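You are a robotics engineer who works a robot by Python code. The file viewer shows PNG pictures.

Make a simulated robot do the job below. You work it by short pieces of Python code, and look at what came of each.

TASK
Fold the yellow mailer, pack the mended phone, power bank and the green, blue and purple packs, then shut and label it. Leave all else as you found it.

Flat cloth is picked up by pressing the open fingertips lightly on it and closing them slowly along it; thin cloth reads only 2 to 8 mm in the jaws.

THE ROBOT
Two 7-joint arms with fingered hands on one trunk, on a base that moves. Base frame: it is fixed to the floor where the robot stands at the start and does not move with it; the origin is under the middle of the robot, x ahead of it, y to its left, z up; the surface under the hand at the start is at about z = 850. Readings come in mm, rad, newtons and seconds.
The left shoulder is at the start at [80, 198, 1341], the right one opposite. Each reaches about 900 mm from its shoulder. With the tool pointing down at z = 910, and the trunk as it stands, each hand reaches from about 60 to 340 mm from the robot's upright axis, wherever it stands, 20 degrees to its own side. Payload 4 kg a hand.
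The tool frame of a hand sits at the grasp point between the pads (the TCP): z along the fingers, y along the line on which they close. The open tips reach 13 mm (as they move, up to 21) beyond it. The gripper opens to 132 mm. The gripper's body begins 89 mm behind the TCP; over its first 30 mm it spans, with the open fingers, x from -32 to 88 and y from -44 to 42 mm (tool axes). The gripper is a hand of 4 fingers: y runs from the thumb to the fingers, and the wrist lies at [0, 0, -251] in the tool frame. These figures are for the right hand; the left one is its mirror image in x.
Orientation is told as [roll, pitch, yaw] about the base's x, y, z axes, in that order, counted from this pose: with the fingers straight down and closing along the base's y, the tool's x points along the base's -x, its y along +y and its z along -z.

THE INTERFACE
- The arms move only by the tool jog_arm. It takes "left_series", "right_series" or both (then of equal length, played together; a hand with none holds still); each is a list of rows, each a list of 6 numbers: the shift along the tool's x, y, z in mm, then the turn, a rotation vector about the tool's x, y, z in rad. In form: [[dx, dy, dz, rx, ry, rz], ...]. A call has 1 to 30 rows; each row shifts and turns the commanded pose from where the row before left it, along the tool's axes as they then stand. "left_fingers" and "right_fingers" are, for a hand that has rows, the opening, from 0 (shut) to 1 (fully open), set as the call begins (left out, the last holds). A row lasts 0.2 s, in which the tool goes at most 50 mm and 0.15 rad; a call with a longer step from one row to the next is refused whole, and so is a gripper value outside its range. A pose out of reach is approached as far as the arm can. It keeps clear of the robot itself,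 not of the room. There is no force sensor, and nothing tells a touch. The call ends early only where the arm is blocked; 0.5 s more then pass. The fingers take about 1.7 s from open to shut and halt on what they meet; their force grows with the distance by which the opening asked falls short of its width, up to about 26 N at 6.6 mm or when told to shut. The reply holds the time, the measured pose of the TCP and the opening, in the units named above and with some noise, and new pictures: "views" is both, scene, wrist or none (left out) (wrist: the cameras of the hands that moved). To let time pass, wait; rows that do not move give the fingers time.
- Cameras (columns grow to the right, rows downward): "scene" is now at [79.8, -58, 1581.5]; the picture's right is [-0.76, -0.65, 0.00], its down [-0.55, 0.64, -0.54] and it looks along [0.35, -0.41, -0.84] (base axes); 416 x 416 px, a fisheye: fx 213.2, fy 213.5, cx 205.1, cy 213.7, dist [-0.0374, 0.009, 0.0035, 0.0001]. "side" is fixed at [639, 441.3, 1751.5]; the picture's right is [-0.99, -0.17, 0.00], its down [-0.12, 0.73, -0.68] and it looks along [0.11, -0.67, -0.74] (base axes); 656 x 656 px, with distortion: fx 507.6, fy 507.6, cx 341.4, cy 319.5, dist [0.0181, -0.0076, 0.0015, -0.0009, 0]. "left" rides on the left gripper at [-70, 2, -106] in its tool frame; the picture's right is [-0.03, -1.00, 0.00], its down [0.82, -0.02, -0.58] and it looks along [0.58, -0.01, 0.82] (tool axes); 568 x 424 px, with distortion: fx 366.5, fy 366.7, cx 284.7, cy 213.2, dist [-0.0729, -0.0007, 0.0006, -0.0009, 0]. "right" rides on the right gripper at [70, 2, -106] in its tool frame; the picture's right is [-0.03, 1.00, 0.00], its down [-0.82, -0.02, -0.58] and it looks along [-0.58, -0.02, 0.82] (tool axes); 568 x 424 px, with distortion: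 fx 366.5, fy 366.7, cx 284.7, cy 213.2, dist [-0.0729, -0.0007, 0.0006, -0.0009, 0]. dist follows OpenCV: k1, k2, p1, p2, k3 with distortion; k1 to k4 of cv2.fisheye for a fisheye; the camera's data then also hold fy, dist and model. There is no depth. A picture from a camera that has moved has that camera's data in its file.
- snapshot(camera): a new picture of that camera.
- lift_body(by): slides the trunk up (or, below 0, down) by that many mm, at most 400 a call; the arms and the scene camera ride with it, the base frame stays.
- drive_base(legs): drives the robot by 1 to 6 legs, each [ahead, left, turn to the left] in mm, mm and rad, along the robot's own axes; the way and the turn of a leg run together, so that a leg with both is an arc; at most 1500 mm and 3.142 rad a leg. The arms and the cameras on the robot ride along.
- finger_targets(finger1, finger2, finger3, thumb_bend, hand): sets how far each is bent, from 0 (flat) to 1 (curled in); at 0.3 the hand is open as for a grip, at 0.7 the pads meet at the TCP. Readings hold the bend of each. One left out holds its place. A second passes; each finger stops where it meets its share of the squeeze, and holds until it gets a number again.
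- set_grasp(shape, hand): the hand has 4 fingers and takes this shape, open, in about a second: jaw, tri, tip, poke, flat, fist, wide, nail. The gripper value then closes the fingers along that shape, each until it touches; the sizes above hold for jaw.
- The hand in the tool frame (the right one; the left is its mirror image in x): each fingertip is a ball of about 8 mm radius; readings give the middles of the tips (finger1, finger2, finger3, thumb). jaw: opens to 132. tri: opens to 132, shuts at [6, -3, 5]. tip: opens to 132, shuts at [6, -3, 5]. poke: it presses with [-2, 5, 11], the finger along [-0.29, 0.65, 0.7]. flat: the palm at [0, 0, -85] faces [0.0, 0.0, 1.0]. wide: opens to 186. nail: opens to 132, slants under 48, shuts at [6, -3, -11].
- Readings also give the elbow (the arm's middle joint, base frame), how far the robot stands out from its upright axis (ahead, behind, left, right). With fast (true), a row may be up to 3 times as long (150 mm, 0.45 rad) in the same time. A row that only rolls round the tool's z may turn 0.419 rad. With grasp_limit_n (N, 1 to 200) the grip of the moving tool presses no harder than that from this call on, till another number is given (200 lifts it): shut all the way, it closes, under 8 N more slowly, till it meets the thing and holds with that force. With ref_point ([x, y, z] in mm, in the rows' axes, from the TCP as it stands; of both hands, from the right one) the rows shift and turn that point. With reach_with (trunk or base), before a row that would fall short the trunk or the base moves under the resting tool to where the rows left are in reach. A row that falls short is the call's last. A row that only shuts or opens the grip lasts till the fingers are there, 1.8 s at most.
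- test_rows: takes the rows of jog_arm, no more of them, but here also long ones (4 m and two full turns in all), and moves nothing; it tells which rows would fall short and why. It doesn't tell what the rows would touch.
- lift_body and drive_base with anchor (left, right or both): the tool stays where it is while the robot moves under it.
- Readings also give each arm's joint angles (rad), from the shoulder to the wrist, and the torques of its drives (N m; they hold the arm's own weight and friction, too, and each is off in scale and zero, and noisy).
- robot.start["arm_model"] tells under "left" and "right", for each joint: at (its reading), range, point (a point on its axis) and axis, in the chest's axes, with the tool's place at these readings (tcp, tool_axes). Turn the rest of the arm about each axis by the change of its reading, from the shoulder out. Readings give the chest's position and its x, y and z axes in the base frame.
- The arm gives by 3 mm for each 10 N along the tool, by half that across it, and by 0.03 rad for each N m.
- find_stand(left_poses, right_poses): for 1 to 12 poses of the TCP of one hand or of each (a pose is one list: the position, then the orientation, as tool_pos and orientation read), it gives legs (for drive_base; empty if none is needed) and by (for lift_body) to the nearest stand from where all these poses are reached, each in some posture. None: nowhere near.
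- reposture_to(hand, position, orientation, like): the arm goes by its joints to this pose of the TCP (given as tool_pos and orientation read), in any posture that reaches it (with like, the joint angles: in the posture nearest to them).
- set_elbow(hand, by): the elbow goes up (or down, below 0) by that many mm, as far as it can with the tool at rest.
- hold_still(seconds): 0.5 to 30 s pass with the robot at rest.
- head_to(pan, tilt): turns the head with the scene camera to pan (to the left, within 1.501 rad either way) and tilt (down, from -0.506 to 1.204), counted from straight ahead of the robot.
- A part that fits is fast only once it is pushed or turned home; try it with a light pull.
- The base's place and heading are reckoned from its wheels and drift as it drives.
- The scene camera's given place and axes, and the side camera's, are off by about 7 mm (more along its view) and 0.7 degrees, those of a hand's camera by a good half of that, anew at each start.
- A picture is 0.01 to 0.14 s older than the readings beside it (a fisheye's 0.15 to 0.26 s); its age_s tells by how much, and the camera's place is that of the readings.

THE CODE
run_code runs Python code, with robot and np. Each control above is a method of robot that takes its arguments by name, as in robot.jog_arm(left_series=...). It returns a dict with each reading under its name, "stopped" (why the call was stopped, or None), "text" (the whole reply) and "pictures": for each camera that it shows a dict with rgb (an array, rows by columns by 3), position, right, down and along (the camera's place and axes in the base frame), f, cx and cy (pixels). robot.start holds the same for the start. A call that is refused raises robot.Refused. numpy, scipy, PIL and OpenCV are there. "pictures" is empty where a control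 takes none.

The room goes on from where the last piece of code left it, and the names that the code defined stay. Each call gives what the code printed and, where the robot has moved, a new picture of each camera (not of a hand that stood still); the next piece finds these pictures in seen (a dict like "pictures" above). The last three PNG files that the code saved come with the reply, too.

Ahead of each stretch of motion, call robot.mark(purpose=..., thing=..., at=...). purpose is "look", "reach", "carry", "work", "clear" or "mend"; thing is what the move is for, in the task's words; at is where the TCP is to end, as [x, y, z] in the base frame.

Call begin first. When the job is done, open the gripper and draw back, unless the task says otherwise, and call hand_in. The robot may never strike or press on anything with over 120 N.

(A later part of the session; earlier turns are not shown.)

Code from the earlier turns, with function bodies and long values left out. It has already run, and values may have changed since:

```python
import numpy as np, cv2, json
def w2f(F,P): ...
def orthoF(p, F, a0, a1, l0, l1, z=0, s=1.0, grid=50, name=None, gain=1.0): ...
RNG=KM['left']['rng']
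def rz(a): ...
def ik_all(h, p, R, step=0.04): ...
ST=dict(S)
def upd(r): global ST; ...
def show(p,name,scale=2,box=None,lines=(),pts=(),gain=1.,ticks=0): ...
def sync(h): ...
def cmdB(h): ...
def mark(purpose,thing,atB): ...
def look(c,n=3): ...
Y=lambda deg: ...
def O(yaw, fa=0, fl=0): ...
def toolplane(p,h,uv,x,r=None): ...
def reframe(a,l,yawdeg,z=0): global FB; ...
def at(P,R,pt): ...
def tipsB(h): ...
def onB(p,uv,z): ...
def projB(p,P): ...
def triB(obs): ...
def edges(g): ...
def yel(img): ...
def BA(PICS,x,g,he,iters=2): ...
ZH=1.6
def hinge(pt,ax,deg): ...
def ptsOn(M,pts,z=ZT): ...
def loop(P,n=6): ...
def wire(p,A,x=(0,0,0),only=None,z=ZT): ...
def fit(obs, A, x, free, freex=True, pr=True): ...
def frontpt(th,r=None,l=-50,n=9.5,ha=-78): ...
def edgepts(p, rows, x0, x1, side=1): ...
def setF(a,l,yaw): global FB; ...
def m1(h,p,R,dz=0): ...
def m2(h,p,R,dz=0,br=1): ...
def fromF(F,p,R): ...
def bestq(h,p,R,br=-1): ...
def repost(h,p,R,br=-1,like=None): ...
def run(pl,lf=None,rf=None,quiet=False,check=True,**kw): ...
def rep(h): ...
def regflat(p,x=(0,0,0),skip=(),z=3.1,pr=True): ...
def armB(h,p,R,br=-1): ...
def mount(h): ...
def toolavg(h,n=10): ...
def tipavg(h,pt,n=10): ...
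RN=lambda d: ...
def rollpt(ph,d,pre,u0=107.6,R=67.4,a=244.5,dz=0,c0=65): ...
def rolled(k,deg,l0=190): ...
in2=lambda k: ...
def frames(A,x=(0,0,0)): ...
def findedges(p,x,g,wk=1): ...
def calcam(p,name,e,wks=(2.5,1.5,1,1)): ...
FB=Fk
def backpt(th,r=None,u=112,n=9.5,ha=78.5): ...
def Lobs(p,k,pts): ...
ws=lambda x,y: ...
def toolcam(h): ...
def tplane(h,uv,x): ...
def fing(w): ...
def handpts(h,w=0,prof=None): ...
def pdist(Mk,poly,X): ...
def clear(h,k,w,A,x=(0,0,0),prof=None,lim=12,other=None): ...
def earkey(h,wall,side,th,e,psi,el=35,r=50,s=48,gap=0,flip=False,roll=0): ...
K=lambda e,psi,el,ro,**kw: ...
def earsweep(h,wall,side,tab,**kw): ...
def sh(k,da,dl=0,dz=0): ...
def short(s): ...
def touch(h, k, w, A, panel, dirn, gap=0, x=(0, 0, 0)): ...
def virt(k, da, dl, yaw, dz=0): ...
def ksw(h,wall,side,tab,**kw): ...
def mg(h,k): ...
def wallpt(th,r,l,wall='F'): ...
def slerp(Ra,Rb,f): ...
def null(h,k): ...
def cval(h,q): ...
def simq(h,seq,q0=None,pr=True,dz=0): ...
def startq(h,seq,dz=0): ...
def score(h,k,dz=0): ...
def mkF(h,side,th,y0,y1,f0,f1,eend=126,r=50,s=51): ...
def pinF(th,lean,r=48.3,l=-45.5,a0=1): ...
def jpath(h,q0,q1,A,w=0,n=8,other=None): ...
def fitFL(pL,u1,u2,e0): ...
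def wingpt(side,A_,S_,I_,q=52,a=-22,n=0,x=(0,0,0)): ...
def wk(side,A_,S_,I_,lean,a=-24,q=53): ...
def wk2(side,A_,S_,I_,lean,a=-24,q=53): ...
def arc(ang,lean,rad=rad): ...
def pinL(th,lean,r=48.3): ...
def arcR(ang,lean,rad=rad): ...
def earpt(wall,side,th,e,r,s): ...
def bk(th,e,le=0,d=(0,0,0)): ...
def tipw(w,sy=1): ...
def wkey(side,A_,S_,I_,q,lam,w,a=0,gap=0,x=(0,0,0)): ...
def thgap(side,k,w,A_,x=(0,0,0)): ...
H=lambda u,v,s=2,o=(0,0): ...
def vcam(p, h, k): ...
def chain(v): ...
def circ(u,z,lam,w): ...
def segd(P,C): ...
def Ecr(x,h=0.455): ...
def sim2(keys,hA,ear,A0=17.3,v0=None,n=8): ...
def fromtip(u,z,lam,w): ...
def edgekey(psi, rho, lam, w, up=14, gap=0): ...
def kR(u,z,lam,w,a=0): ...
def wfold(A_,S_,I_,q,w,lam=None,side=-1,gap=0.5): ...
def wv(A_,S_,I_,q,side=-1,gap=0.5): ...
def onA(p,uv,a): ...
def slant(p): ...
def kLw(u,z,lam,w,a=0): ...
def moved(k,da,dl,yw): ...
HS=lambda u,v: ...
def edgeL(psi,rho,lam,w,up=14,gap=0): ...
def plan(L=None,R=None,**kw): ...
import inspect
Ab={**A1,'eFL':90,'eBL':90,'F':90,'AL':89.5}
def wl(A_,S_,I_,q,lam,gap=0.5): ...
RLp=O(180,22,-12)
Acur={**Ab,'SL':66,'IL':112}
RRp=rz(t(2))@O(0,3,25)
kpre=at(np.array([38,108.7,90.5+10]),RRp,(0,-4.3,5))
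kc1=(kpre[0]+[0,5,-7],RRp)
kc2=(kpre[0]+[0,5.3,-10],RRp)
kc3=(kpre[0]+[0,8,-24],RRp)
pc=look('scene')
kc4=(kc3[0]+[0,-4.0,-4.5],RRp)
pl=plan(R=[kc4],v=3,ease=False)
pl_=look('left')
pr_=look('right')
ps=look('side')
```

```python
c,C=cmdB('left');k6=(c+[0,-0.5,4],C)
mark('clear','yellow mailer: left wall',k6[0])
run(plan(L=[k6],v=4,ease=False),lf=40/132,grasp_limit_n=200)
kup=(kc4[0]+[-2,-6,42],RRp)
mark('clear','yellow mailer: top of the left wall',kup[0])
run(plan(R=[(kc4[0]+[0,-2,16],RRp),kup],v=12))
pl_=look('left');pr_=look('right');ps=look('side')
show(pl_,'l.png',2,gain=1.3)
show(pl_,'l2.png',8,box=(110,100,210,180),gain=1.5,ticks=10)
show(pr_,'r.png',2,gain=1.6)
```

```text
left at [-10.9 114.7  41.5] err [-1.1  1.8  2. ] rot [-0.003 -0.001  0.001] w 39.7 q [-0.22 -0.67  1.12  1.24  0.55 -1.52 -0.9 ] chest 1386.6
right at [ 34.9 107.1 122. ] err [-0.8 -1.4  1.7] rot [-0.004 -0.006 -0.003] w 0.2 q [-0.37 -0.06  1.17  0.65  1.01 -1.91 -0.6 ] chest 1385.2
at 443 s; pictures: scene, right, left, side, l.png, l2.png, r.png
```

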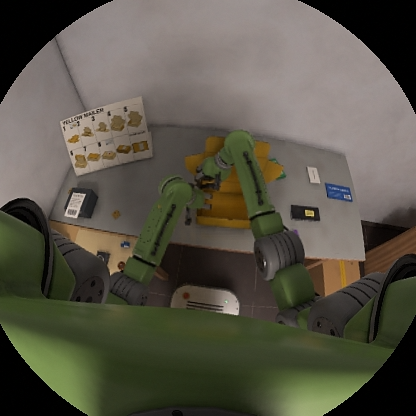

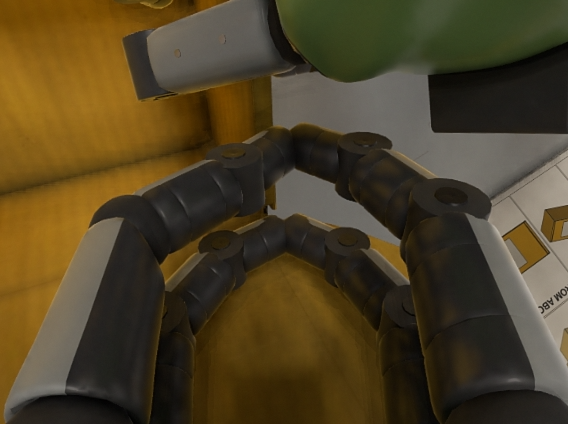

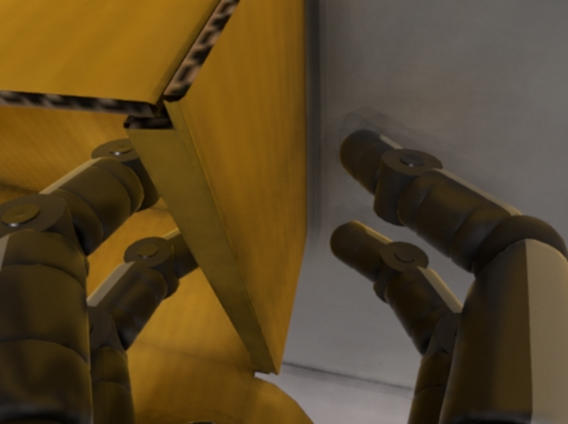

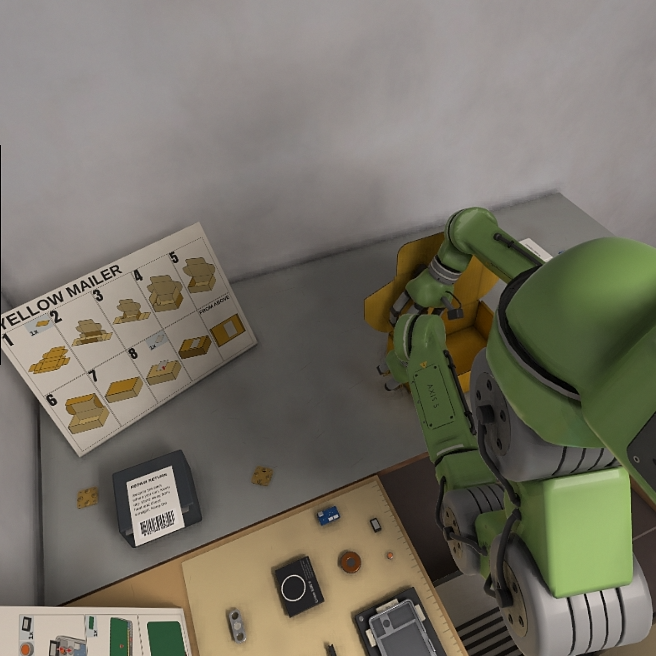

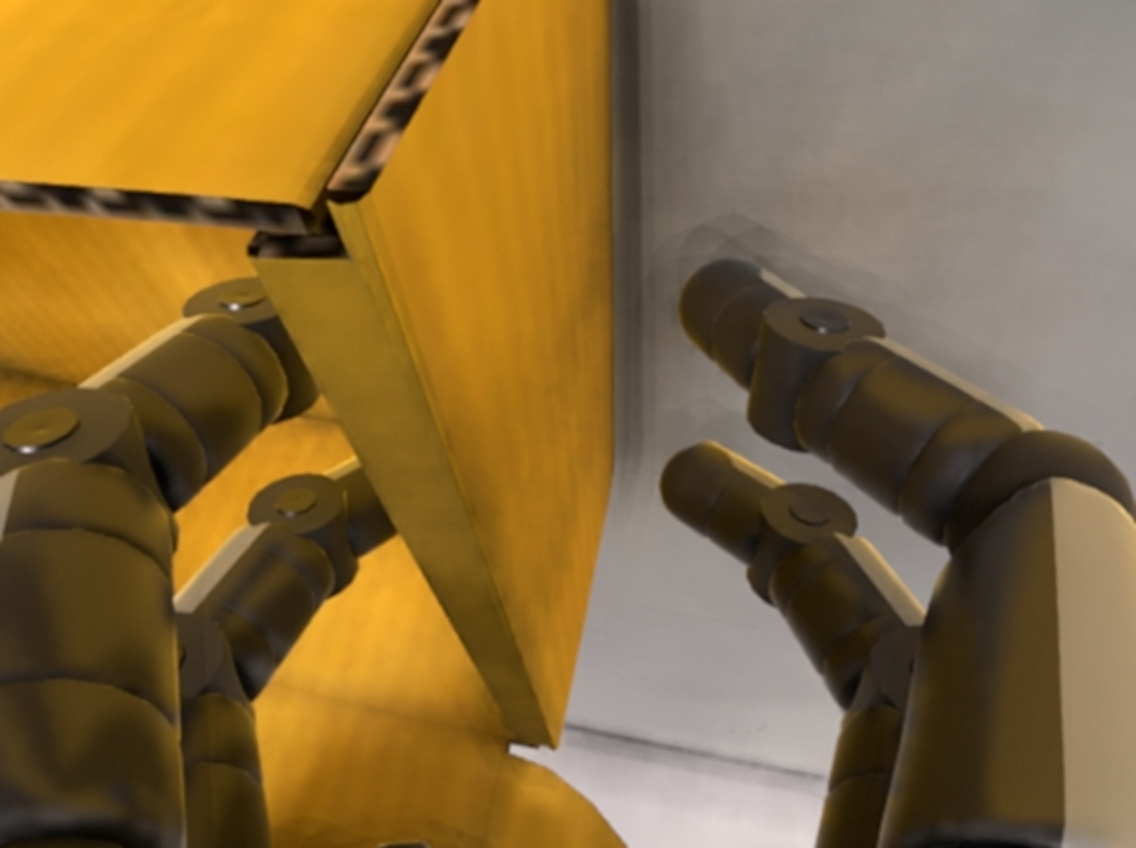

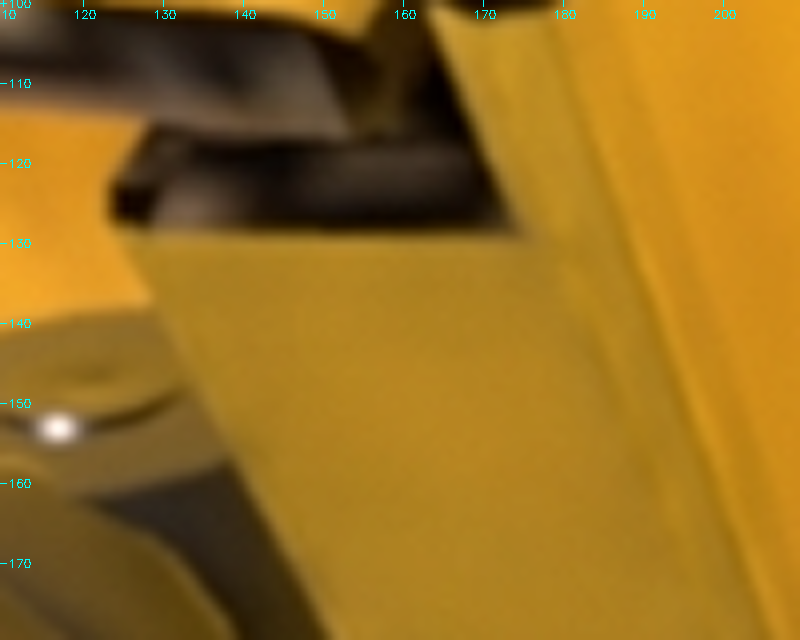

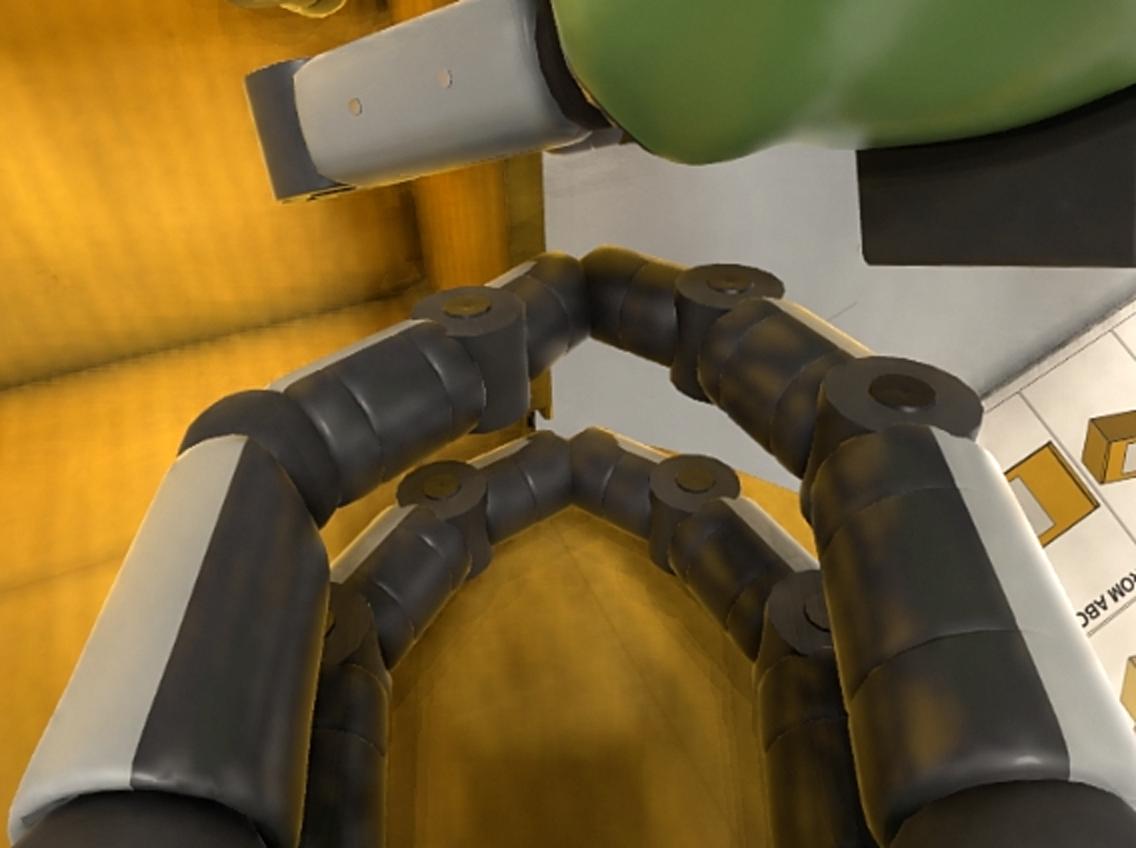

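```python
for uv in [(413,200),(420,270)]: print('inner wall foot',onB(pr_,H(*uv),3).round(1))
pc=look('scene',6);ps=look('side',4)
show(pc,'c.png',3,gain=1.3)
orthoF(pc,FB,-250,450,-750,250,z=10,s=1.1,name='o.png',gain=1.3)
print(w2f(FB,[ST['robot x, y, heading'][0],ST['robot x, y, heading'][1],850]),np.degrees(ST['robot x, y, heading'][2]-FB[1]),ST['stands out'])
```

```text
inner wall foot [[ 37.6 109.    3. ]]
inner wall foot [[ 60.3 108.8   3. ]]
[-486.90692411   40.80295063    0.        ] -1.4289472353726331 [573.0, 275.0, 284.0, 285.0]
at 443 s; pictures: c.png, o.png
```

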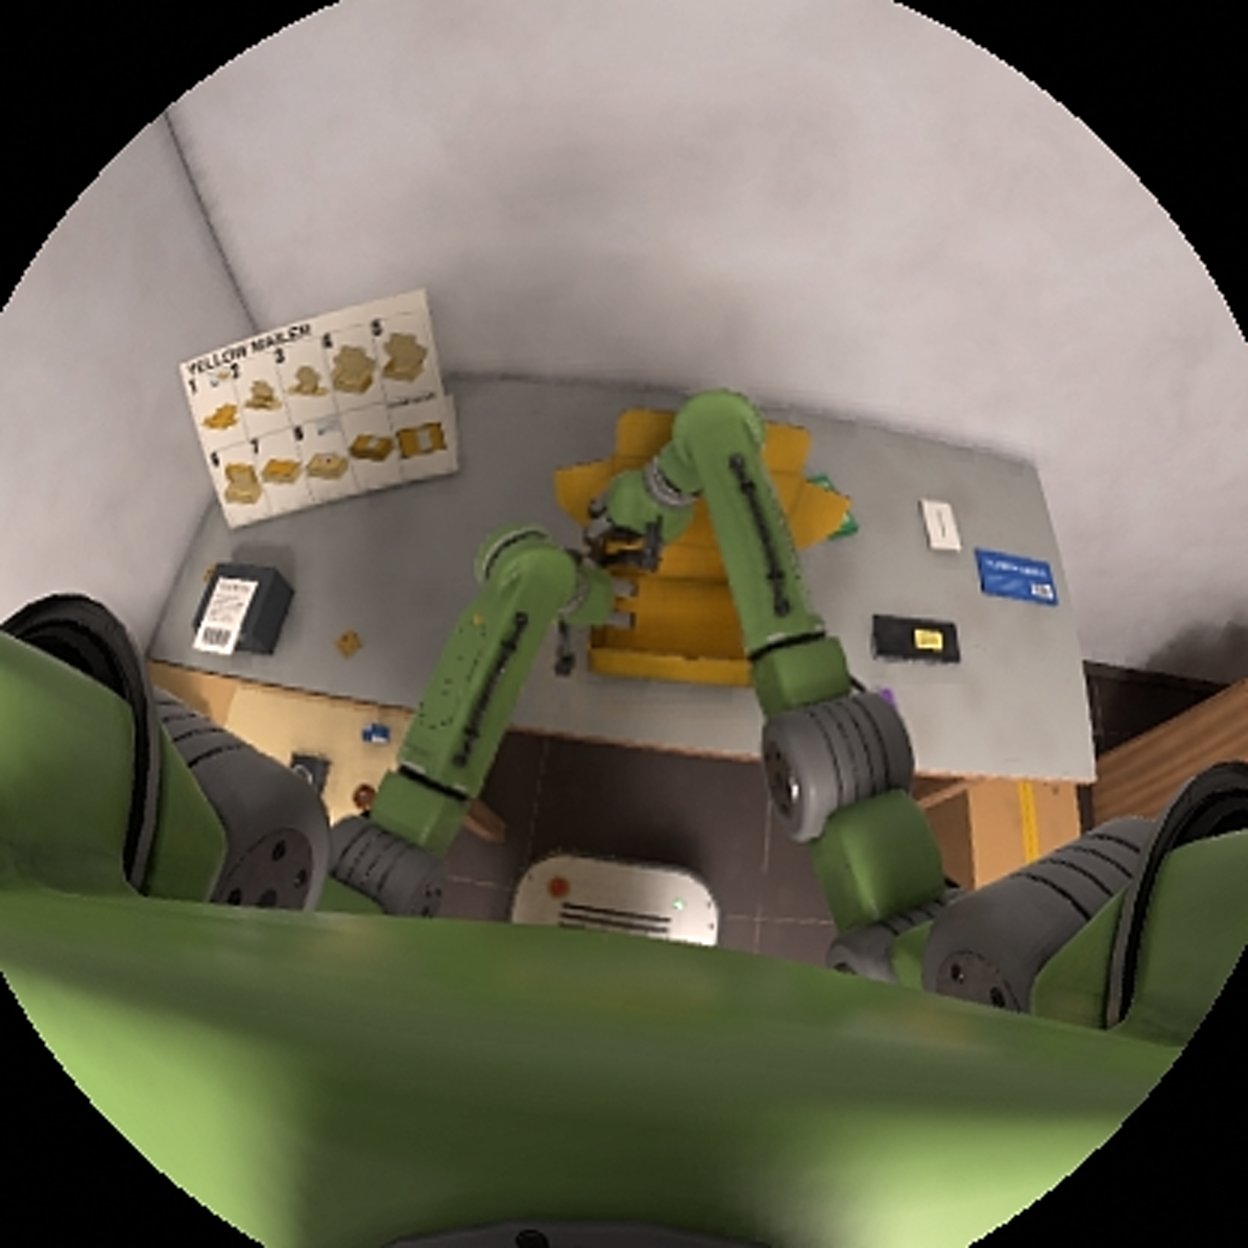

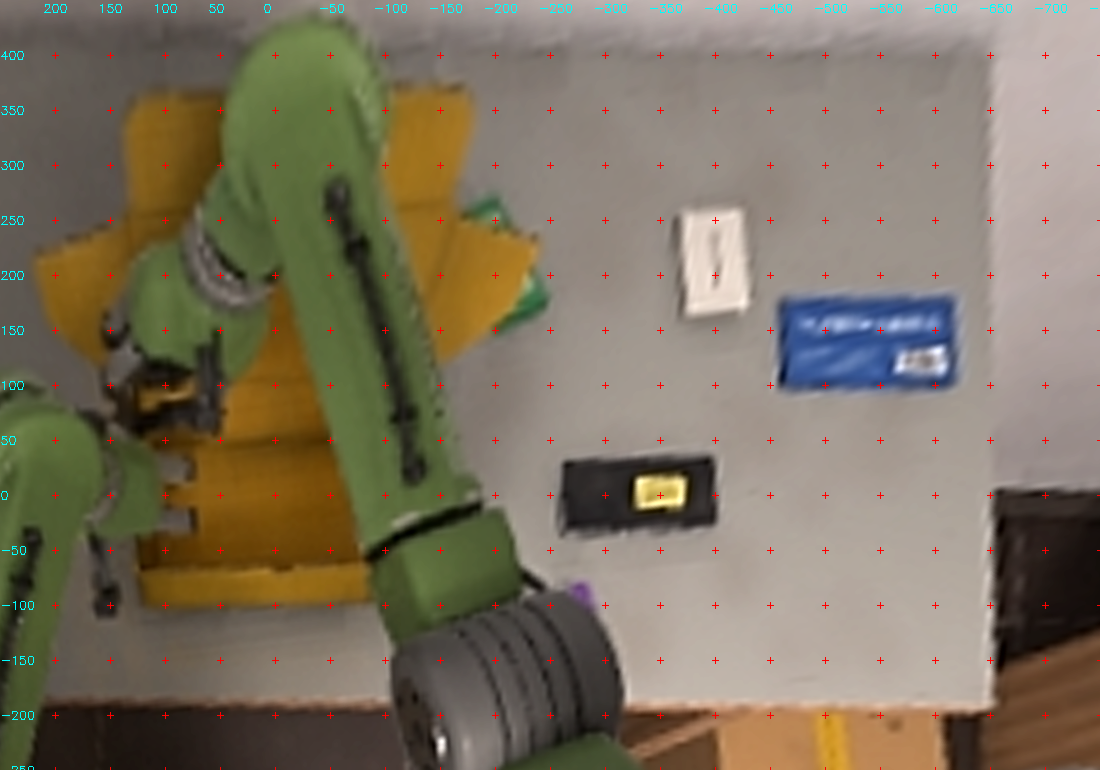

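```python
orthoF(pc,FB,-1000,500,-1300,700,z=-850,s=0.55,grid=100,name='o.png',gain=1.8)
orthoF(pc,FB,-1000,500,-1300,700,z=-500,s=0.55,grid=100,name='o2.png',gain=1.8)
print(w2f(FB,pc['position']))
p0=robot.start['pictures']['scene']
show(p0,'c0.png',3,gain=1.4)
```

```text
[-391.75195956   49.15356264  765.9       ]
at 443 s; pictures: o.png, o2.png, c0.png
```

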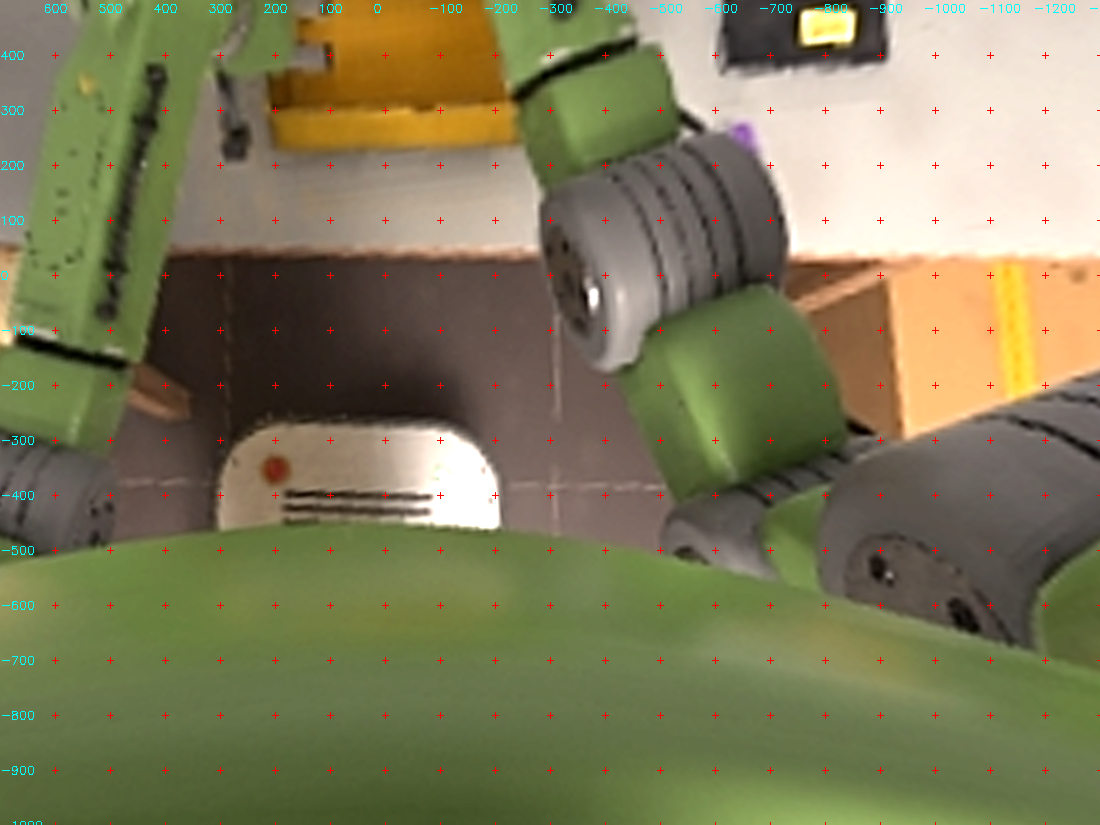

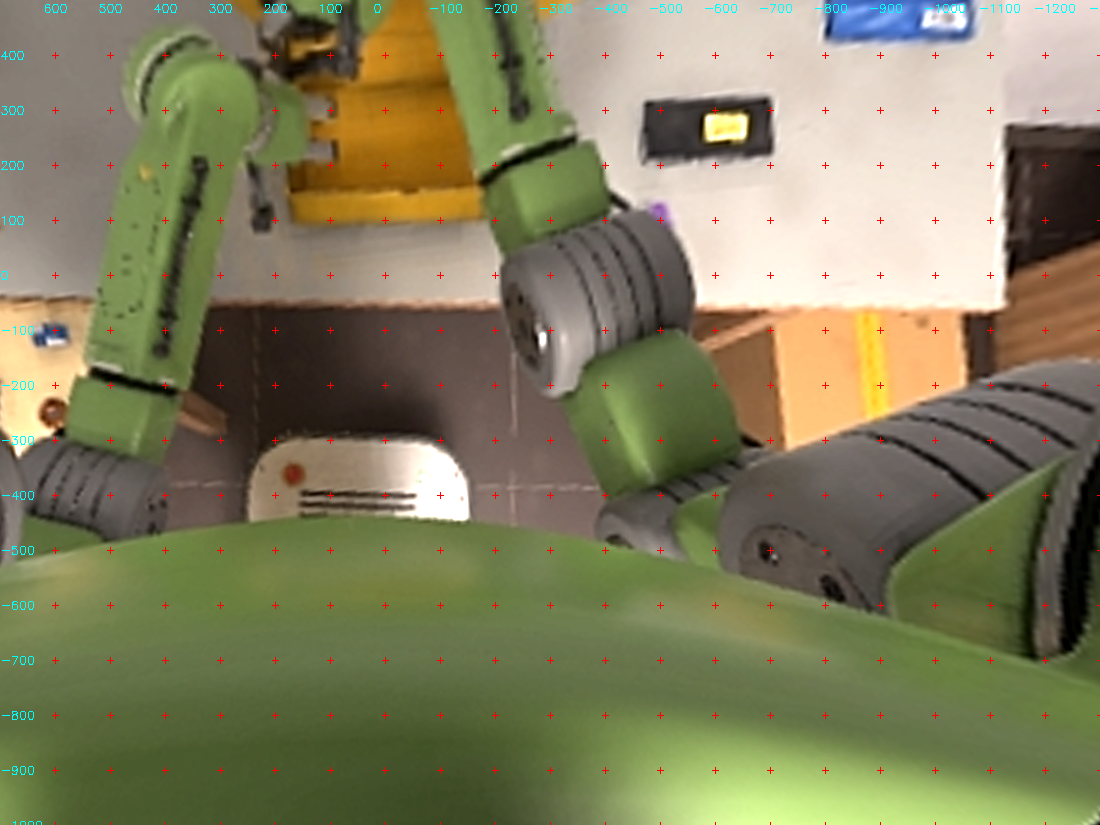

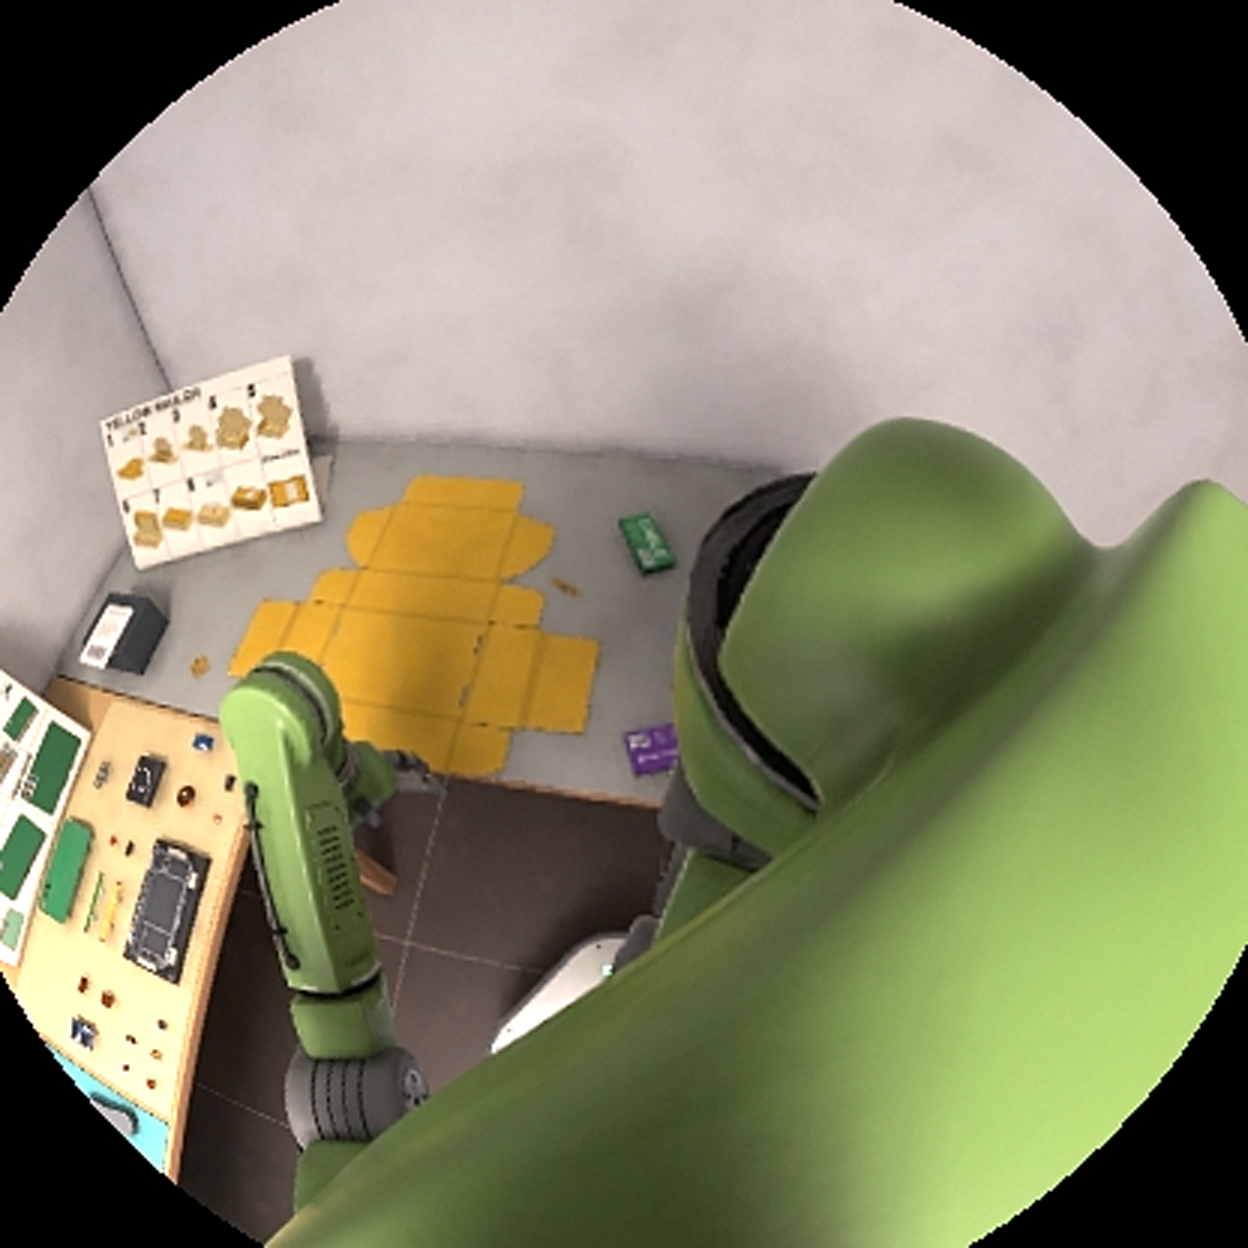

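```python
cB=w2f(FB,[ST['robot x, y, heading'][0],ST['robot x, y, heading'][1],850])[:2]
IT={'phone':((15,-331),92),'bank':((228,-399),4),'green':((220,-205),25),'blue':((154,-540),90),'purple':((-100,-255),15)}
def poses(sg):
    o={}
    for n,(c,y) in IT.items():
        if y>60: y=y if sg>0 else y-180
        o[n]=(np.array([c[0],c[1],13.]),O(y));o[n+'^']=(np.array([c[0],c[1],90.]),O(y))
    o['boxL']=(np.array([-4,0,16.]),O(90*sg));o['boxL^']=(np.array([-4,0,120.]),O(90*sg))
    o['box0']=(np.array([-4,40,30.]),O(0));o['box0^']=(np.array([-4,40,120.]),O(0))
    return o
q0=np.array(ST['right_joint angles'])
for sg in (1,-1):
  for da,dl,dz in [(60,-150,0),(60,-150,-60),(100,-150,0),(100,-150,-60),(100,-200,-60),(130,-150,-30),(60,-220,-100)]:
    P=poses(sg);o=[simq('right',[virt(k,da,dl,0,dz)],q0=q0,pr=False)[0] for k in P.values()]
    print(sg,(da,dl,dz),' '.join('%s %.2f/%d'%(n,x[0],x[1]) for n,x in zip(P,o)))
```

```text
1 (60, -150, 0) phone 0.49/153 phone^ 0.36/153 bank 0.28/308 bank^ 0.34/284 green 0.30/265 green^ 0.36/252 blue 0.02/297 blue^ 0.13/273 purple 0.27/133 purple^ 0.18/129 boxL 0.67/197 boxL^ 0.50/197 box0 0.45/196 box0^ 0.42/196
1 (60, -150, -60) phone 0.46/152 phone^ 0.05/149 bank 0.31/286 bank^ 0.35/280 green 0.33/254 green^ 0.35/250 blue 0.09/275 blue^ 0.28/273 purple 0.20/129 purple^ 0.07/124 boxL 0.65/197 boxL^ 0.30/197 box0 0.42/196 box0^ 0.28/196
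1 (100, -150, 0) phone 0.50/138 phone^ 0.32/137 bank 0.37/263 bank^ 0.43/252 green 0.40/237 green^ 0.44/230 blue 0.01/255 blue^ 0.17/244 purple 0.14/131 purple^ 0.06/128 boxL 0.70/199 boxL^ 0.46/199 box0 0.50/198 box0^ 0.30/199
1 (100, -150, -60) phone 0.43/136 phone^ 0.01/130 bank 0.42/253 bank^ 0.43/251 green 0.43/231 green^ 0.45/230 blue 0.13/246 blue^ 0.35/247 purple 0.08/129 purple^ 0.02/127 boxL 0.58/199 boxL^ 0.25/199 box0 0.40/199 box0^ 0.13/199
1 (100, -200, -60) phone 0.44/145 phone^ 0.05/139 bank 0.43/245 bank^ 0.42/242 green 0.41/231 green^ 0.39/229 blue 0.25/227 blue^ 0.34/230 purple 0.12/158 purple^ 0.01/156 boxL 0.67/197 boxL^ 0.34/197 box0 0.38/193 box0^ 0.27/192
1 (130, -150, -30) phone 0.52/126 phone^ 0.12/124 bank 0.48/234 bank^ 0.50/229 green 0.50/218 green^ 0.52/215 blue 0.07/226 blue^ 0.29/227 purple 0.05/133 purple^ 0.02/132 boxL 0.59/202 boxL^ 0.30/203 box0 0.43/202 box0^ 0.14/203
1 (60, -220, -100) phone 0.28/161 phone^ 0.01/153 bank 0.35/268 bank^ 0.32/268 green 0.30/248 green^ 0.31/247 blue 0.35/248 blue^ 0.28/253 purple 0.19/161 purple^ 0.01/160 boxL 0.57/193 boxL^ 0.30/193 box0 0.29/188 box0^ 0.17/186
-1 (60, -150, 0) phone 0.32/137 phone^ 0.05/127 bank 0.28/308 bank^ 0.34/284 green 0.30/265 green^ 0.36/252 blue 0.27/285 blue^ 0.28/270 purple 0.27/133 purple^ 0.18/129 boxL 0.33/197 boxL^ 0.15/197 box0 0.45/196 box0^ 0.42/196
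-1 (60, -150, -60) phone 0.11/129 phone^ 0.03/129 bank 0.31/286 bank^ 0.35/280 green 0.33/254 green^ 0.35/250 blue 0.28/271 blue^ 0.24/268 purple 0.20/129 purple^ 0.07/124 boxL 0.28/197 boxL^ 0.01/197 box0 0.42/196 box0^ 0.28/196
-1 (100, -150, 0) phone 0.28/119 phone^ 0.04/109 bank 0.37/263 bank^ 0.43/252 green 0.40/237 green^ 0.44/230 blue 0.34/248 blue^ 0.34/236 purple 0.14/131 purple^ 0.06/128 boxL 0.39/199 boxL^ 0.03/200 box0 0.50/198 box0^ 0.30/199
-1 (100, -150, -60) phone 0.10/111 phone^ 0.03/111 bank 0.42/253 bank^ 0.43/251 green 0.43/231 green^ 0.45/230 blue 0.33/238 blue^ 0.27/236 purple 0.08/129 purple^ 0.02/127 boxL 0.17/200 boxL^ 0.02/200 box0 0.40/199 box0^ 0.13/199
-1 (100, -200, -60) phone 0.08/124 phone^ 0.03/125 bank 0.43/245 bank^ 0.42/242 green 0.41/231 green^ 0.39/229 blue 0.36/218 blue^ 0.27/217 purple 0.12/158 purple^ 0.01/156 boxL 0.25/198 boxL^ 0.01/197 box0 0.38/193 box0^ 0.27/192
-1 (130, -150, -30) phone 0.21/104 phone^ 0.02/97 bank 0.48/234 bank^ 0.50/229 green 0.50/218 green^ 0.52/215 blue 0.40/217 blue^ 0.36/211 purple 0.05/133 purple^ 0.02/132 boxL 0.21/204 boxL^ 0.03/204 box0 0.43/202 box0^ 0.14/203
-1 (60, -220, -100) phone 0.03/142 phone^ 0.03/148 bank 0.35/268 bank^ 0.32/268 green 0.30/248 green^ 0.31/247 blue 0.28/242 blue^ 0.17/246 purple 0.19/161 purple^ 0.01/160 boxL 0.15/194 boxL^ 0.03/192 box0 0.29/188 box0^ 0.17/186
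at 443 s; pictures: none, as the robot has not moved
```

```python
P=poses(1);P['boxL^']=(np.array([-4,0,112.]),O(90));P['phone^']=(np.array([15,-300,112.]),O(90));P['purple^']=(np.array([-90,-230,112.]),O(15));P['green^']=(np.array([60,-270,112.]),O(15))
for da,dl,dz in [(40,-230,0),(60,-230,0),(40,-270,0),(60,-270,0),(60,-270,25),(40,-300,0),(80,-300,25)]:
    o=[simq('right',[virt(k,da,dl,0,dz)],q0=q0,pr=False)[0] for k in P.values()]
    print((da,dl,dz),' '.join('%s %.2f/%d'%(n,x[0],x[1]) for n,x in zip(P,o)))
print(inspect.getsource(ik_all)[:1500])
print([ (j['range']) for j in robot.start['arm_model']['right']['joints']] if 'joints' in robot.start['arm_model']['right'] else robot.start['arm_model']['right'])
```

```text
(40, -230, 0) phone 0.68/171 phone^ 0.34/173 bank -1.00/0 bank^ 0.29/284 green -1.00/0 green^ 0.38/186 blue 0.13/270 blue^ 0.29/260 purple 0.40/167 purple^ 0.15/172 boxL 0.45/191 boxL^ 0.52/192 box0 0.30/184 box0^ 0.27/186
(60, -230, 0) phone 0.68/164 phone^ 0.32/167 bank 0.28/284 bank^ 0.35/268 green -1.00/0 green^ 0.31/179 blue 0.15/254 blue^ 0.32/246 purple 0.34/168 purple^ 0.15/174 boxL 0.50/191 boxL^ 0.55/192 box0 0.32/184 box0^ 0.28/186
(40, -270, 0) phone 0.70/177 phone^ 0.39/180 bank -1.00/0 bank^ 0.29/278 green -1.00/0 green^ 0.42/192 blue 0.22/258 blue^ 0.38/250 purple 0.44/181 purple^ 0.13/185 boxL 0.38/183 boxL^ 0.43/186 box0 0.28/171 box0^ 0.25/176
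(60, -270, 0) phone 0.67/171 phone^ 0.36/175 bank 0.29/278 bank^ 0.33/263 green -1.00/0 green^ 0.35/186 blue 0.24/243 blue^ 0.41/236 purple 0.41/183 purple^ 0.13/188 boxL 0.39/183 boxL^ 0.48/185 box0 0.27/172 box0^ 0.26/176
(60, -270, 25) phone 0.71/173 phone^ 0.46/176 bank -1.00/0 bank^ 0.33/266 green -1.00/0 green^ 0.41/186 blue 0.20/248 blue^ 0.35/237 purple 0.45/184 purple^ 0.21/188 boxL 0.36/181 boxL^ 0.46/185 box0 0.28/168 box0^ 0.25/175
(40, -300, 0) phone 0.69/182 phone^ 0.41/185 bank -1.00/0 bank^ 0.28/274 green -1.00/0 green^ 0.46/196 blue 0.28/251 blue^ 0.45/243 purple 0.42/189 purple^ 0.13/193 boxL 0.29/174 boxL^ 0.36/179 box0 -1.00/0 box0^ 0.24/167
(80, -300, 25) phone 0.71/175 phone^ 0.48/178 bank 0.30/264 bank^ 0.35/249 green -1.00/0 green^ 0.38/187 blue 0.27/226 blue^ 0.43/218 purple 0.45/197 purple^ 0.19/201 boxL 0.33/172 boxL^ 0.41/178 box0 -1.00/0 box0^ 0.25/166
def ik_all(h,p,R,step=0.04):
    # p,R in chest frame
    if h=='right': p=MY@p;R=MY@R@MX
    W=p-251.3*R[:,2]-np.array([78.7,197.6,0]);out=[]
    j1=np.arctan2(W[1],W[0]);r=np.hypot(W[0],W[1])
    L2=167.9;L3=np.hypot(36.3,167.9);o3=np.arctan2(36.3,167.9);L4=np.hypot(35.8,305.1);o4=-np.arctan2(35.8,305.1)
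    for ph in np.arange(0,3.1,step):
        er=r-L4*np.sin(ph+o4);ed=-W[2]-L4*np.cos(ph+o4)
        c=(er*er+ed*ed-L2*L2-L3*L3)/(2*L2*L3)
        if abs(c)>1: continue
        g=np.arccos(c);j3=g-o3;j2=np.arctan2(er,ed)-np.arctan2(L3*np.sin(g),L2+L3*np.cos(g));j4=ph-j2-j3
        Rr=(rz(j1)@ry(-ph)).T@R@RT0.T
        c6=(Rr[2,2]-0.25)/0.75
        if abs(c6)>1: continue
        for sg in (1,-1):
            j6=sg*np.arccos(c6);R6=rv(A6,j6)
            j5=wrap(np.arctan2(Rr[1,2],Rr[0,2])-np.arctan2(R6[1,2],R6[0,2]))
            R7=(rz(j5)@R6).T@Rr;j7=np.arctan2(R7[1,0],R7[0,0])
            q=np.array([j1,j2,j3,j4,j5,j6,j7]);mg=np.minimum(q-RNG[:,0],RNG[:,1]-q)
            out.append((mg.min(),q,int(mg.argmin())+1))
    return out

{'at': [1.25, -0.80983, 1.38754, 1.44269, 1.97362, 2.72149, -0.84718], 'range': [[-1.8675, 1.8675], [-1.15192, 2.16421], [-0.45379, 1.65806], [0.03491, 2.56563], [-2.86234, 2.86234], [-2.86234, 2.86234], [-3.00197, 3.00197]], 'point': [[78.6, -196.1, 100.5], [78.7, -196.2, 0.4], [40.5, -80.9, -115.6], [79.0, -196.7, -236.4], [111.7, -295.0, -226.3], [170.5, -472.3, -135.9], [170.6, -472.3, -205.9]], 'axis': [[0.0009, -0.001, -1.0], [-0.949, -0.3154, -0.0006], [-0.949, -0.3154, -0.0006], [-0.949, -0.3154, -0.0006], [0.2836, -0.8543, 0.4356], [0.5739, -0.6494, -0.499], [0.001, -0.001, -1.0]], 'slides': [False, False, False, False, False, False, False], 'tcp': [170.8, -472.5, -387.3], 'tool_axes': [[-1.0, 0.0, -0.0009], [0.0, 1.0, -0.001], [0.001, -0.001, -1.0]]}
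at 443 s; pictures: none, as the robot has not moved
```

```python
for da,dl,dz in [(85,-220,0),(100,-220,0),(100,-240,0),(85,-230,-25),(115,-240,10)]:
    o=[simq('right',[virt(k,da,dl,0,dz)],q0=q0,pr=False)[0] for k in P.values()]
    print((da,dl,dz),' '.join('%s %.2f/%d'%(n,x[0],x[1]) for n,x in zip(P,o)))
print(RNG)
# left hand's way out
RL0=O(180,10,-12)
Lp=[(cmdB('left')[0]+[-14,8,60],RLp),(np.array([-50,190,160.]),RLp),(np.array([-110,400,190.]),O(180,10,0))]
simq('left',Lp)
```

```text
(85, -220, 0) phone 0.66/154 phone^ 0.30/158 bank 0.35/262 bank^ 0.39/251 green 0.30/245 green^ 0.26/169 blue 0.15/237 blue^ 0.33/231 purple 0.25/167 purple^ 0.18/174 boxL 0.57/193 boxL^ 0.61/194 box0 0.36/186 box0^ 0.31/188
(100, -220, 0) phone 0.63/151 phone^ 0.28/156 bank 0.40/250 bank^ 0.43/241 green 0.34/237 green^ 0.24/165 blue 0.16/227 blue^ 0.34/221 purple 0.20/170 purple^ 0.14/178 boxL 0.59/193 boxL^ 0.60/195 box0 0.37/187 box0^ 0.33/189
(100, -240, 0) phone 0.63/155 phone^ 0.30/161 bank 0.40/248 bank^ 0.43/239 green 0.32/237 green^ 0.23/170 blue 0.21/222 blue^ 0.39/216 purple 0.23/180 purple^ 0.16/186 boxL 0.55/190 boxL^ 0.59/192 box0 0.32/182 box0^ 0.30/184
(85, -230, -25) phone 0.63/156 phone^ 0.18/160 bank 0.36/256 bank^ 0.41/249 green 0.34/241 green^ 0.18/171 blue 0.23/232 blue^ 0.42/229 purple 0.23/171 purple^ 0.08/178 boxL 0.57/192 boxL^ 0.55/193 box0 0.33/185 box0^ 0.30/186
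(115, -240, 10) phone 0.59/153 phone^ 0.32/159 bank 0.42/239 bank^ 0.46/230 green 0.35/231 green^ 0.25/167 blue 0.19/212 blue^ 0.38/207 purple 0.20/184 purple^ 0.14/191 boxL 0.55/191 boxL^ 0.61/193 box0 0.34/182 box0^ 0.32/185
[[-1.8675   1.8675 ]
 [-1.15192  2.16421]
 [-0.45379  1.65806]
 [ 0.03491  2.56563]
 [-2.86234  2.86234]
 [-2.86234  2.86234]
 [-3.00197  3.00197]]
left margin 0.36 0.16 0.01 
   body 136 99 68 
   end [ 0.6  -0.91  1.65  1.3   1.03 -2.42 -1.19]
at 443 s; pictures: none, as the robot has not moved
```

```python
XB=np.array([-4.4,-1.5,1.0])
AB={**Ab,'SL':80,'IL':100,'B':85}
Lp=[(np.array([-22,115,100.]),RLp),(np.array([-22,170,128.]),O(180,18,-12)),(np.array([-10,300,130.]),O(180,10,-12))]
Rp=[(np.array([15,60,135.]),O(10,3,20)),(np.array([-40,-40,135.]),O(55,0,6)),(np.array([-72,-101,122.]),O(92))]
pl=plan(L=Lp,R=Rp,v=32)
print(len(pl['left']))
for kl,kr in zip(pl['left'],pl['right']): print(kl[0].round(0),clear('left',kl,40,AB,XB,lim=15),'|',kr[0].round(0),clear('right',kr,95,AB,XB,other=(kl,40),lim=15))
simq('left',pl['left']);simq('right',pl['right'])
simq('left',[virt(Lp[-1],90*f,-230*f,0) for f in (0,.5,1)]);
```

```text
15
[-11. 113.  45.] AL:th.0 11.6, eFL:th.0 14.3 | [ 31.  98. 124.] HAND f1.0-body 15
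[-15. 113.  60.] AL:th.0 11.6, eFL:th.0 14.5 | [ 20.  71. 133.] HAND f1.0.75-body 2
[-19. 114.  80.] AL:th.0 12.1, SL:f3.0 14.3 | [ 10.  49. 135.] HAND f1.0.75-f2.2.5 -11
[-22. 115.  97.] AL:th.0 13.0, SL:th.0 14.2 | [  0.  31. 135.] HAND f1.0.5-f2.2 -6
[-22. 121. 109.]  | [ -9.  14. 135.] HAND f2.0.25-f2.1.5 -3
[-22. 141. 121.]  | [-17.  -0. 135.] HAND f2.0-f1.1.25 34
[-22. 163. 127.]  | [-25. -14. 135.] 
[-22. 183. 128.]  | [-33. -27. 135.] 
[-21. 202. 129.]  | [-40. -40. 135.] 
[-20. 222. 129.]  | [-47. -53. 134.] 
[-18. 242. 130.]  | [-53. -65. 132.] 
[-15. 262. 130.]  | [-59. -77. 130.] 
[-13. 282. 130.]  | [-65. -88. 126.] 
[-11. 296. 130.]  | [-70. -98. 123.] 
[-10. 300. 130.]  | [ -72. -101.  122.] 
left margin 0.47 0.44 0.41 0.38 0.36 0.33 0.31 0.29 0.27 0.26 0.26 0.26 0.25 0.26 0.27 
   body 144 143 141 139 136 129 122 117 113 112 112 114 117 121 122 
   end [ 0.34 -0.53  1.39  1.04  1.06 -2.24 -1.01]
right margin 0.47 0.40 0.35 0.32 0.30 0.28 0.26 0.25 0.26 0.27 0.29 0.31 0.30 0.28 0.28 
   body 193 186 181 178 174 171 168 165 163 160 157 155 153 151 150 
   end [-0.19 -0.55  1.26  1.26  1.05 -2.59 -1.96]
left margin 0.19 0.20 0.33 
   body 118 118 159 
   end [ 0.95 -0.23  1.32  0.75  1.2  -2.42 -1.49]
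at 443 s; pictures: none, as the robot has not moved
```

```python
Lp1=[(np.array([-20,115,100.]),O(180,19,-12))]
Rp1=[(np.array([15,60,135.]),O(10,3,20)),(np.array([-8,15,137.]),O(28,2,14))]
Lp2=[(np.array([-8,165,127.]),O(180,11,-12)),(np.array([20,290,125.]),O(180,3,-10))]
Rp2=[(np.array([-40,-40,134.]),O(55,0,6)),(np.array([-72,-101,122.]),O(92))]
simq('left',Lp1+Lp2+[virt(Lp2[-1],90*f,-230*f,0) for f in (.25,.5,1)])
mark('clear','yellow mailer',Lp2[-1][0])
run(plan(L=Lp1,R=Rp1,v=30),quiet=True)
mark('reach','mended phone',[15,-331,122])
run(plan(L=Lp2,R=Rp2,v=36),rf=100/132)
hd=ST['robot x, y, heading'][2]-FB[1];d=rz(-hd)@np.array([90,-230,0.]);print(d)
r=upd(robot.drive_base(legs=[[float(d[0]),float(d[1]),0.]],anchor='left'));sync('left');sync('right')
cB=w2f(FB,[ST['robot x, y, heading'][0],ST['robot x, y, heading'][1],850])[:2];print(cB,np.degrees(ST['robot x, y, heading'][2]-FB[1]))
rep('left');rep('right')
pr_=look('right');ps=look('side');pc=look('scene')
show(pr_,'r.png',2)
show(ps,'s.png',5,box=(340,170,600,420),lines=wire(ps,AB,XB,only=['B','Lid','T','dL','dR','F','AR','AL'],z=ZH),gain=1.3)
orthoF(pc,FB,-250,450,-750,250,z=10,s=1.1,name='o.png',gain=1.3)
```

```text
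left margin 0.37 0.23 0.31 0.30 0.31 0.40 
   body 140 133 157 150 152 182 
   end [ 0.82 -0.09  1.23  0.7   1.13 -2.47 -1.36]
left at [ 18.8 291.  126. ] err [-1.2  1.   1. ] rot [-0.002 -0.005 -0.   ] w 40.5 q [ 0.26 -0.31  1.37  0.78  1.04 -2.31 -0.91] chest 1385.4
right at [ -74.7 -100.6  123.8] err [-2.7  0.4  1.8] rot [ 0.004  0.002 -0.001] w 97.0 q [-0.19 -0.59  1.3   1.25  1.04 -2.57 -1.97] chest 1385.4
[  95.70757888 -227.68412186    0.        ]
[-399.71850755 -189.18865795] -1.8300176919642033
left at [ 16.5 290.2 125.6] err [0. 0. 0.] rot [0. 0. 0.] w 40.5 q [ 0.83 -0.11  1.25  0.68  1.12 -2.45 -1.38] chest 1385.9
right at [  11.7 -330.9  122.4] err [0. 0. 0.] rot [0. 0. 0.] w 97.0 q [-0.19 -0.58  1.3   1.24  1.04 -2.57 -1.96] chest 1385.9
at 454 s; pictures: scene, right, left, side, r.png, s.png, o.png
```

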